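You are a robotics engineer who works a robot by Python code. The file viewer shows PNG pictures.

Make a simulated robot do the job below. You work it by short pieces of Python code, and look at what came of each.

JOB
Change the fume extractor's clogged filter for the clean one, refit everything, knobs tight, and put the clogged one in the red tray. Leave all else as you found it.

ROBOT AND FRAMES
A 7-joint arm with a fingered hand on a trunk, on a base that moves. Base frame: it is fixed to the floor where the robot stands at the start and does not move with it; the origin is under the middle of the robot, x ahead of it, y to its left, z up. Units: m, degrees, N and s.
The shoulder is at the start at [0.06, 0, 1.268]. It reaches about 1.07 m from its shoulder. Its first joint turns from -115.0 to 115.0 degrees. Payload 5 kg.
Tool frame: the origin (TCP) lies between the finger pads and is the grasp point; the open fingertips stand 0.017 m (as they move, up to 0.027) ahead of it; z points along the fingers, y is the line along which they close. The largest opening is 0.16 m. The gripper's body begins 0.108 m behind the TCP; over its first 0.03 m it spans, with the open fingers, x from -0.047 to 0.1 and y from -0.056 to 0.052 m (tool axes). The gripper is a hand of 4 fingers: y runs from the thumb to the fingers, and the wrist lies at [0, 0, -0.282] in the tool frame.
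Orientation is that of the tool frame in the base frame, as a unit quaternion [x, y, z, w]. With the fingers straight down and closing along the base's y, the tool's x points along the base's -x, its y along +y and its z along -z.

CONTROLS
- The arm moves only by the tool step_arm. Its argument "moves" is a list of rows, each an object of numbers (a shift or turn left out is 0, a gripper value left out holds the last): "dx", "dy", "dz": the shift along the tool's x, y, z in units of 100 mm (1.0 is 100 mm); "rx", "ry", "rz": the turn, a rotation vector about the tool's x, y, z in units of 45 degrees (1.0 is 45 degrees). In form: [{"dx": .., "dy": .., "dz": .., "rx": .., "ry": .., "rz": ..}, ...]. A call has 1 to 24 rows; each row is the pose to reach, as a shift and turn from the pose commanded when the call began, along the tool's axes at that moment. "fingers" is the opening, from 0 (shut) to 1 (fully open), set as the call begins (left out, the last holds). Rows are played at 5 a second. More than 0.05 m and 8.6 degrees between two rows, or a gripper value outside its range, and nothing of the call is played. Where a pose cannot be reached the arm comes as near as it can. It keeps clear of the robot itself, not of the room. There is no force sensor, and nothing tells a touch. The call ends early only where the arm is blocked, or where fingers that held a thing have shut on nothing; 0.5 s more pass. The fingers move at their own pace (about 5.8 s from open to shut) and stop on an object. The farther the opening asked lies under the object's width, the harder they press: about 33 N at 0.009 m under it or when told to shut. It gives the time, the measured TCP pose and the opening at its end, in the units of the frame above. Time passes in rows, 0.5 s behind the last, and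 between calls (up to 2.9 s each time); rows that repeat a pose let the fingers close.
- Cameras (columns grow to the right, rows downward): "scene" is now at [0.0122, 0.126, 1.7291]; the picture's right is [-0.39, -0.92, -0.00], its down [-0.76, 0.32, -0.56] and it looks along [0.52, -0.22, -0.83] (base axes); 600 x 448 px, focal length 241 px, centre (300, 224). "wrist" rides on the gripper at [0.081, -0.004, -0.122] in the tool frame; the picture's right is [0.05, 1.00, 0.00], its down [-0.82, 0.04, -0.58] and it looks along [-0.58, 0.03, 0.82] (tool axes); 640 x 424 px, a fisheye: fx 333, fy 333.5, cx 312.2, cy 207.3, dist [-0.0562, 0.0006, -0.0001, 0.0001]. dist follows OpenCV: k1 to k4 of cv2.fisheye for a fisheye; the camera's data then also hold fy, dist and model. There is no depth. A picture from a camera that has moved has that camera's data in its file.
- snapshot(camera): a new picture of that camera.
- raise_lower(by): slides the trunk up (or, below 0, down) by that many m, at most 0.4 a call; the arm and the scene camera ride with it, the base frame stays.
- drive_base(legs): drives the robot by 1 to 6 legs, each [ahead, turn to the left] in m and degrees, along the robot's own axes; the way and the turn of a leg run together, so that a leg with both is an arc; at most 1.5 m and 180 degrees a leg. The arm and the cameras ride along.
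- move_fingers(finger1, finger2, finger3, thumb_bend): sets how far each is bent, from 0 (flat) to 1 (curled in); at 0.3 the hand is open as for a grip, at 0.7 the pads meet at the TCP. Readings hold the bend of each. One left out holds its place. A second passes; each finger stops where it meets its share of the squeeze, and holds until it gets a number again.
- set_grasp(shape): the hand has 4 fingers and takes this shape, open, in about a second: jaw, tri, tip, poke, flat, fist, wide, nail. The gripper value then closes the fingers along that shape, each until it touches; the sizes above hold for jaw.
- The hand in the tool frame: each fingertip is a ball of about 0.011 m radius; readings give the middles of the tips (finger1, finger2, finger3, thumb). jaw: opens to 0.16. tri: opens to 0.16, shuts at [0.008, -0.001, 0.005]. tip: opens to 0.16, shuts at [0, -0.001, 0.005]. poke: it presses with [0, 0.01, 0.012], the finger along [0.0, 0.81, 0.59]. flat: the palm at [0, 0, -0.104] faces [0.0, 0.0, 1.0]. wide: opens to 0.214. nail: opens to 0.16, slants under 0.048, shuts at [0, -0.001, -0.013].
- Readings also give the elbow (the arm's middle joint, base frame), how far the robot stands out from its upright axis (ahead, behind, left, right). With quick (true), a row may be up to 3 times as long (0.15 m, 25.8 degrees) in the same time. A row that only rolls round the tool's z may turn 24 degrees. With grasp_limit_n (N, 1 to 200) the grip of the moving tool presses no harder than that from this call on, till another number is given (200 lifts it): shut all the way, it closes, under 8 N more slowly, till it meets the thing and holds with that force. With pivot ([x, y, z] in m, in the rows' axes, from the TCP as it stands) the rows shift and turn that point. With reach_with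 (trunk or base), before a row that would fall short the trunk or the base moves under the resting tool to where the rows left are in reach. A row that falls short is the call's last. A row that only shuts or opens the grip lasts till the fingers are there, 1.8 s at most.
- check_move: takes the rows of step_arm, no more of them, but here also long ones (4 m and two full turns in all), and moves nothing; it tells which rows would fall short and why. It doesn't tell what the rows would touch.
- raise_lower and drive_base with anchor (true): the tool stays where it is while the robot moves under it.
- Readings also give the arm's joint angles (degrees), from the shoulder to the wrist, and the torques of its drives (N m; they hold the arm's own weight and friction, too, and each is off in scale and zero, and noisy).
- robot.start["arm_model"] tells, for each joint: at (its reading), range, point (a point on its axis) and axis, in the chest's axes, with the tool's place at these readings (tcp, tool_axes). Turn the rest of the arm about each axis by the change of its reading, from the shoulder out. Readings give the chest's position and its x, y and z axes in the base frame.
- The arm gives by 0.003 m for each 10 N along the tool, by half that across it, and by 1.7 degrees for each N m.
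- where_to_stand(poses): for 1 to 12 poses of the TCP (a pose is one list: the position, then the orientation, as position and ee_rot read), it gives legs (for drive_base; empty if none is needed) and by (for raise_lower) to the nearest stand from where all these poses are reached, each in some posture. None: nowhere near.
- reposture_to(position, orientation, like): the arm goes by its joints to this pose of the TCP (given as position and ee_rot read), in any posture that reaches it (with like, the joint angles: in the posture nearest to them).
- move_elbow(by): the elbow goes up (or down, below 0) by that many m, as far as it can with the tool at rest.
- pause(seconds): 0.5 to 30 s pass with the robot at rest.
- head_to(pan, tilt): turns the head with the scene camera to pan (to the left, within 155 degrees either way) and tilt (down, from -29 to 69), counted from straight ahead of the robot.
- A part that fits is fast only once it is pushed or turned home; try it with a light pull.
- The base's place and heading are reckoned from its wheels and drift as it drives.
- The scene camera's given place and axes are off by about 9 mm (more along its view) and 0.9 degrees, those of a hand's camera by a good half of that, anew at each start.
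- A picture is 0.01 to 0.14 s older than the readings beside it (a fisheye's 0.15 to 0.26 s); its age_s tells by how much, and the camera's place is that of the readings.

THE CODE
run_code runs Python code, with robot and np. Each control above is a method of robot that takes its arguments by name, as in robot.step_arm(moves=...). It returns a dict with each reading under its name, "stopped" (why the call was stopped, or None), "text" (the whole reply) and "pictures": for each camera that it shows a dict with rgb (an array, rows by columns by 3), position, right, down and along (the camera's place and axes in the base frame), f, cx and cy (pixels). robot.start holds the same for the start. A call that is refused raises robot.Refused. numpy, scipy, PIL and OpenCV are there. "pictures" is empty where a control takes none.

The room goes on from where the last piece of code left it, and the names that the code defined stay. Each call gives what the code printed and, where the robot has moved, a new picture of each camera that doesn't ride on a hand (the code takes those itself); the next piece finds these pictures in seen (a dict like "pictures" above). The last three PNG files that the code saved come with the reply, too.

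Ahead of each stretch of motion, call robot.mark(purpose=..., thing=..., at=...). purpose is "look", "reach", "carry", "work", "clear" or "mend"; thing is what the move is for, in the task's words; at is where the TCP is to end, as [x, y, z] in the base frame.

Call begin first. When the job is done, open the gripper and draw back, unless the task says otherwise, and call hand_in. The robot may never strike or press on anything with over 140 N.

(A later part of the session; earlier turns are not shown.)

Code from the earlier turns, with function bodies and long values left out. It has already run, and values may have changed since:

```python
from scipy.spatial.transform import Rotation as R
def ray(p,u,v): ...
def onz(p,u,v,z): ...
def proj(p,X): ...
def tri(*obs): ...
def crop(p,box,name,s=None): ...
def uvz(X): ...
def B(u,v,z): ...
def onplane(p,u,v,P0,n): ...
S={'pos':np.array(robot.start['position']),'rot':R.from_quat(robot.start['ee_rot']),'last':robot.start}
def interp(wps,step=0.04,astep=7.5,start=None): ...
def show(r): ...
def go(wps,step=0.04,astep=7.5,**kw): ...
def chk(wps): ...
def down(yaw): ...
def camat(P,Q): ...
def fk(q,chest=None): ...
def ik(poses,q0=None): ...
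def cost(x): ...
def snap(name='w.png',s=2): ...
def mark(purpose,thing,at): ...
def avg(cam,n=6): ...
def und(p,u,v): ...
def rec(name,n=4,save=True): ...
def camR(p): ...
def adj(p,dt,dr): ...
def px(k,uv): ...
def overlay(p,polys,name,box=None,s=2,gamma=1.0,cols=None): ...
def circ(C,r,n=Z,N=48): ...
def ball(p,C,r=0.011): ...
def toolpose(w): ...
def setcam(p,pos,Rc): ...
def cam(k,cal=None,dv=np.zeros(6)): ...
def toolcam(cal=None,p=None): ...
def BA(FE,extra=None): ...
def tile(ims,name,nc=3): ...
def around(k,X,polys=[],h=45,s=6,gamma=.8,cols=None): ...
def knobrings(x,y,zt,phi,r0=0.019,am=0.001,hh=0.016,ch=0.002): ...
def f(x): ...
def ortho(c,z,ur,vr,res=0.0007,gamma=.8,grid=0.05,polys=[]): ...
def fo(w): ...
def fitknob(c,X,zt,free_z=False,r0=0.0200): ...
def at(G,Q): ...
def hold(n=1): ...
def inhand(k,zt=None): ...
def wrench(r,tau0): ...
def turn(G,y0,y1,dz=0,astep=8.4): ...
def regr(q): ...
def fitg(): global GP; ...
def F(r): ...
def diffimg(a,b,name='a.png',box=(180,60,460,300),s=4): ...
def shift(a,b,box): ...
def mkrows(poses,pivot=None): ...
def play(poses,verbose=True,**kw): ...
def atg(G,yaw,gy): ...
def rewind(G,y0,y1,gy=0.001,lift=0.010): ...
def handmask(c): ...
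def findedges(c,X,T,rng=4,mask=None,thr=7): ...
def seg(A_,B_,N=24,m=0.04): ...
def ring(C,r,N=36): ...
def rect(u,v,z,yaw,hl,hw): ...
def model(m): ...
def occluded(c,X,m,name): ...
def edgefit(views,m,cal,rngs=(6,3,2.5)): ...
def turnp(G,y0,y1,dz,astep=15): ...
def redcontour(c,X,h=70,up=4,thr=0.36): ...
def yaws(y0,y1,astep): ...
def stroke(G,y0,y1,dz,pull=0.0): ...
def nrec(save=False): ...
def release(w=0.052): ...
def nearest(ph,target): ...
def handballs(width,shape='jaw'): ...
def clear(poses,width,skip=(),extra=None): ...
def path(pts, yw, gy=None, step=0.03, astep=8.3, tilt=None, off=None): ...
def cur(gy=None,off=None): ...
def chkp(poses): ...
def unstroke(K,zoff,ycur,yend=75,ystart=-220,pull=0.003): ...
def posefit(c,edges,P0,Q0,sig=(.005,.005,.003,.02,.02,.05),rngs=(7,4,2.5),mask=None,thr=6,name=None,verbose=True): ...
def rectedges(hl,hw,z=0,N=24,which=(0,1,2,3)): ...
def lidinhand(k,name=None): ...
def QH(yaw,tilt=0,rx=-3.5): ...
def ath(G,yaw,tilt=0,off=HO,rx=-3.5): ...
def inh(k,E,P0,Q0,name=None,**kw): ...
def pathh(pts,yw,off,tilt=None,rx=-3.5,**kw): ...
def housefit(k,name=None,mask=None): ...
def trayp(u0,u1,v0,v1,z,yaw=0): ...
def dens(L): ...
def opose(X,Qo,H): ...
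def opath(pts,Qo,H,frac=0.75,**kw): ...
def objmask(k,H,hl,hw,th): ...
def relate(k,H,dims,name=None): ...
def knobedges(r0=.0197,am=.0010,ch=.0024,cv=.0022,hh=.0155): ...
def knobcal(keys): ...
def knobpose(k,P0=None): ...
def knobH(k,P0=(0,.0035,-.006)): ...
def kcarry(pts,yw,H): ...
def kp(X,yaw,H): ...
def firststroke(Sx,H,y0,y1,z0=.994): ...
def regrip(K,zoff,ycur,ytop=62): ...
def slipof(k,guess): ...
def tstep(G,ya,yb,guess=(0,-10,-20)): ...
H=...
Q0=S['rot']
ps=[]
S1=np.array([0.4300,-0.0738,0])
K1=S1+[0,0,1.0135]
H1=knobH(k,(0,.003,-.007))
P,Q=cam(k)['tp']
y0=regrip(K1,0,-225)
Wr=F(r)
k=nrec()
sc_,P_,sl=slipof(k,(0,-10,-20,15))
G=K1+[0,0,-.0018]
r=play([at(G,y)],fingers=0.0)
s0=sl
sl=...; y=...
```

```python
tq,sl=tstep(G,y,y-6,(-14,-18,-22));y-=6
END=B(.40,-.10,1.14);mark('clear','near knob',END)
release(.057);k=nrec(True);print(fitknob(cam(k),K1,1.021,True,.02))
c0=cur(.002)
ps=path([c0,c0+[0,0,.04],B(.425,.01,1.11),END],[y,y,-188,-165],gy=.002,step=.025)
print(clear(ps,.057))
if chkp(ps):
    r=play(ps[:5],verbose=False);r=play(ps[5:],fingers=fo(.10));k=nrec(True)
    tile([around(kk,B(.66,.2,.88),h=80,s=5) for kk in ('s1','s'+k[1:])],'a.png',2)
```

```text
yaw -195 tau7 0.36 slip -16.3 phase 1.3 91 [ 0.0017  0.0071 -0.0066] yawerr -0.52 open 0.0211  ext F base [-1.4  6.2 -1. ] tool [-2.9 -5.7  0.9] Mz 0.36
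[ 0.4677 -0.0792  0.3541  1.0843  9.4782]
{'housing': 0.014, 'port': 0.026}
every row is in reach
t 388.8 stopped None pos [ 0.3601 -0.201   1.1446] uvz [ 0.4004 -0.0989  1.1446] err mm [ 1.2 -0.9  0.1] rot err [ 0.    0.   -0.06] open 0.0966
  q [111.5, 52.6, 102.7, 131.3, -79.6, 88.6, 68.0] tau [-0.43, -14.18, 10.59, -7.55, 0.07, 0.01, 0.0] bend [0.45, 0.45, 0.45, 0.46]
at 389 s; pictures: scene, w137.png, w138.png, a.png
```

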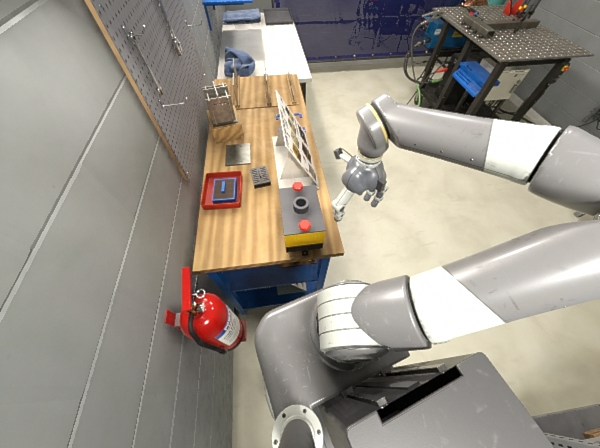

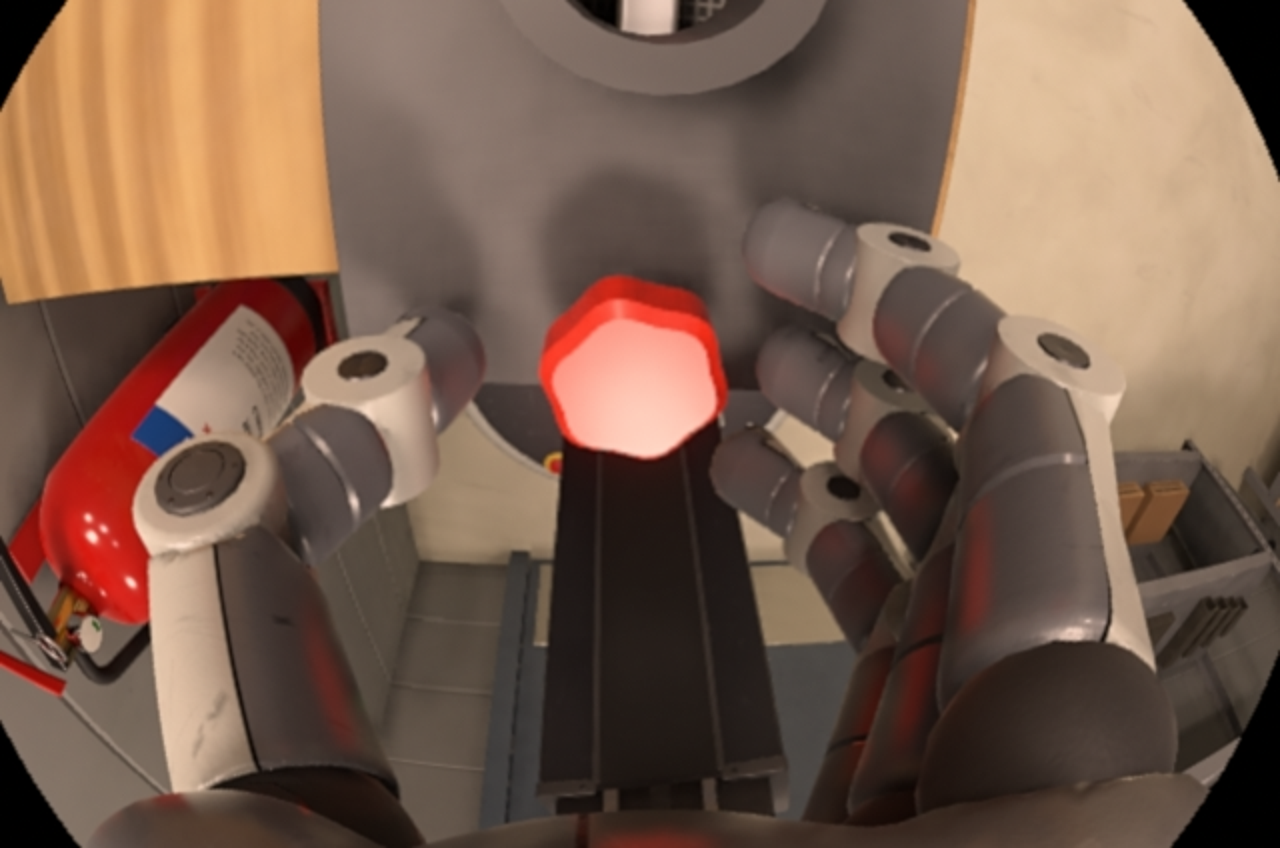

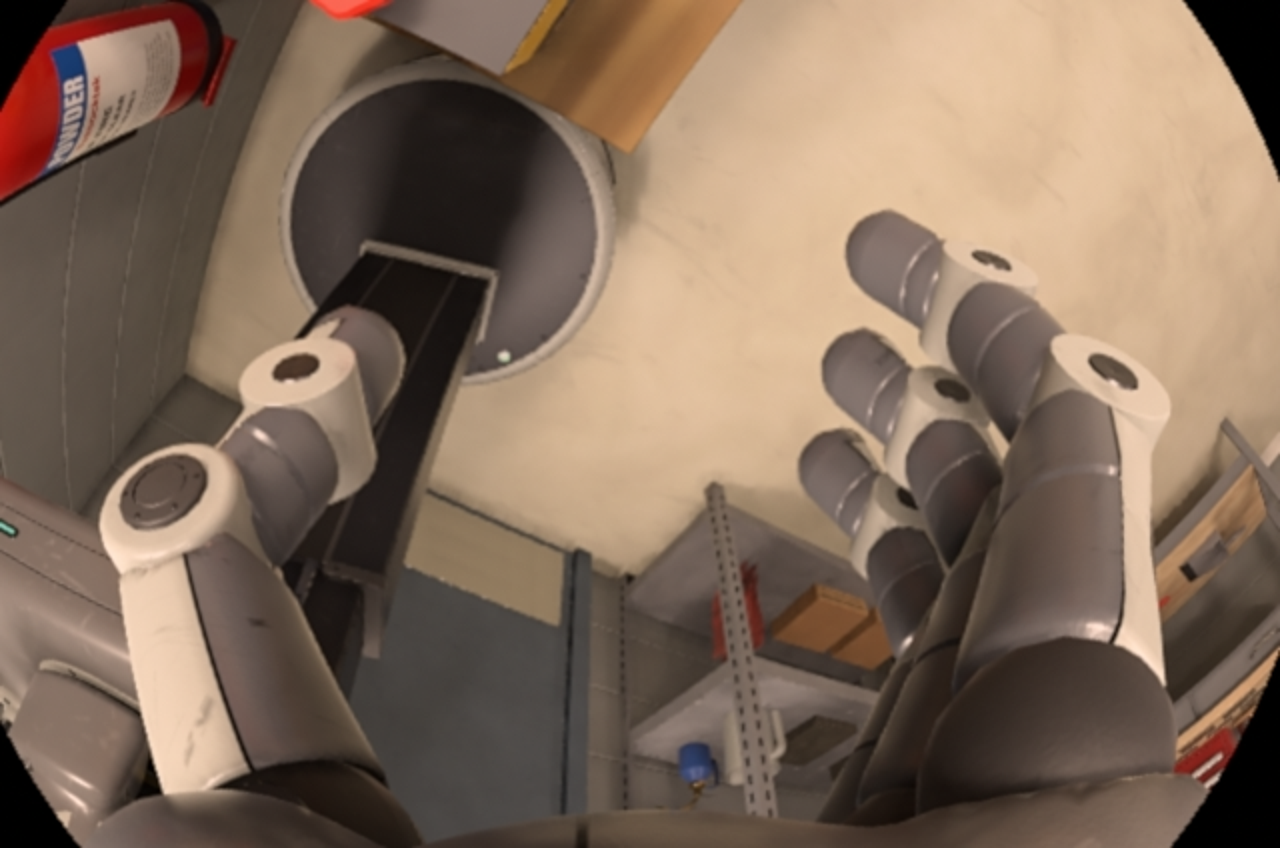

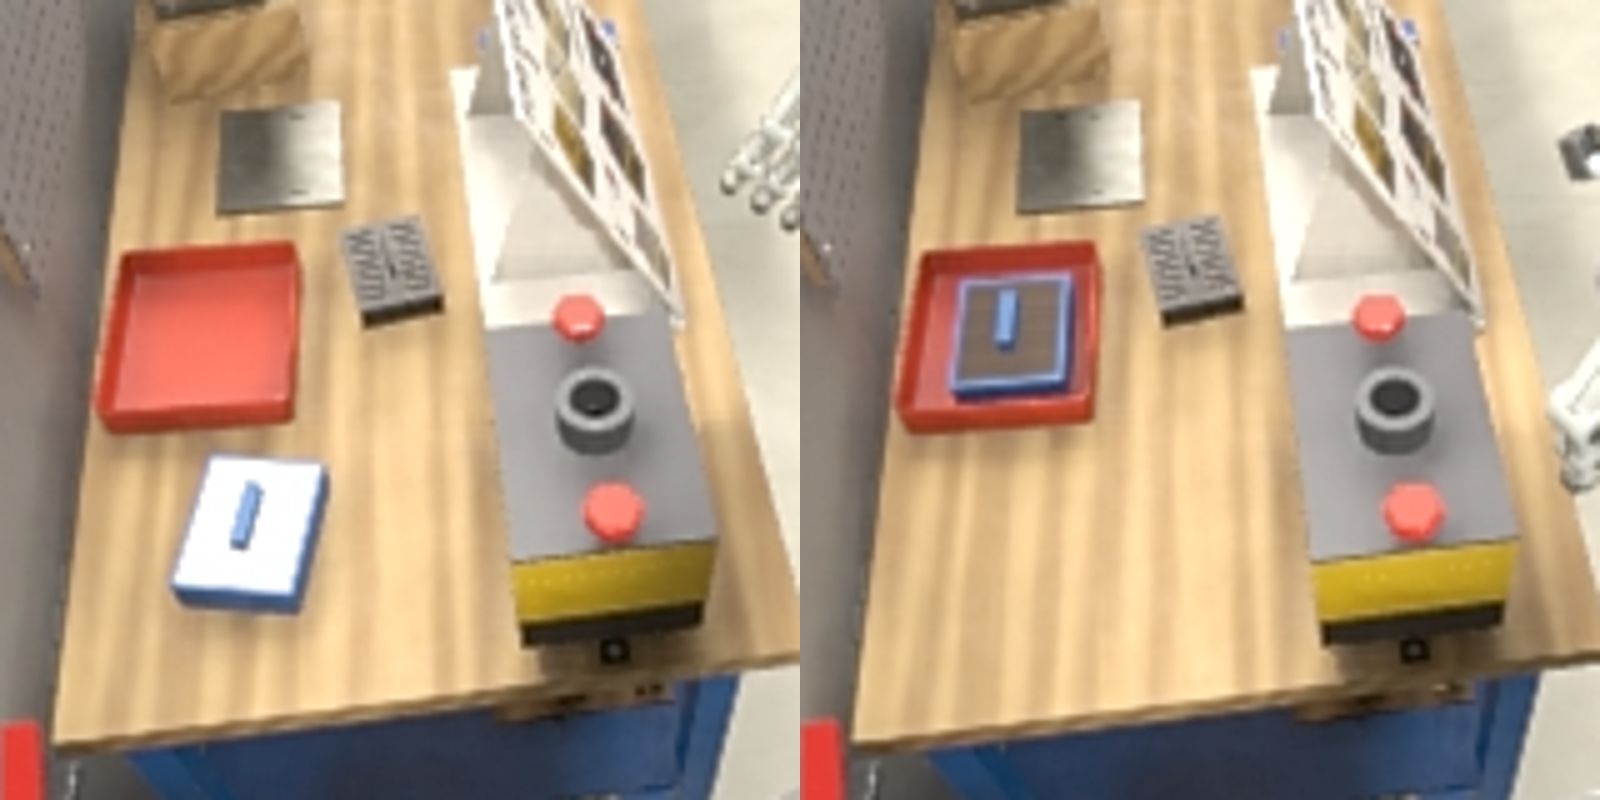

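Request:
hand_in()

```text
Handed in.
```

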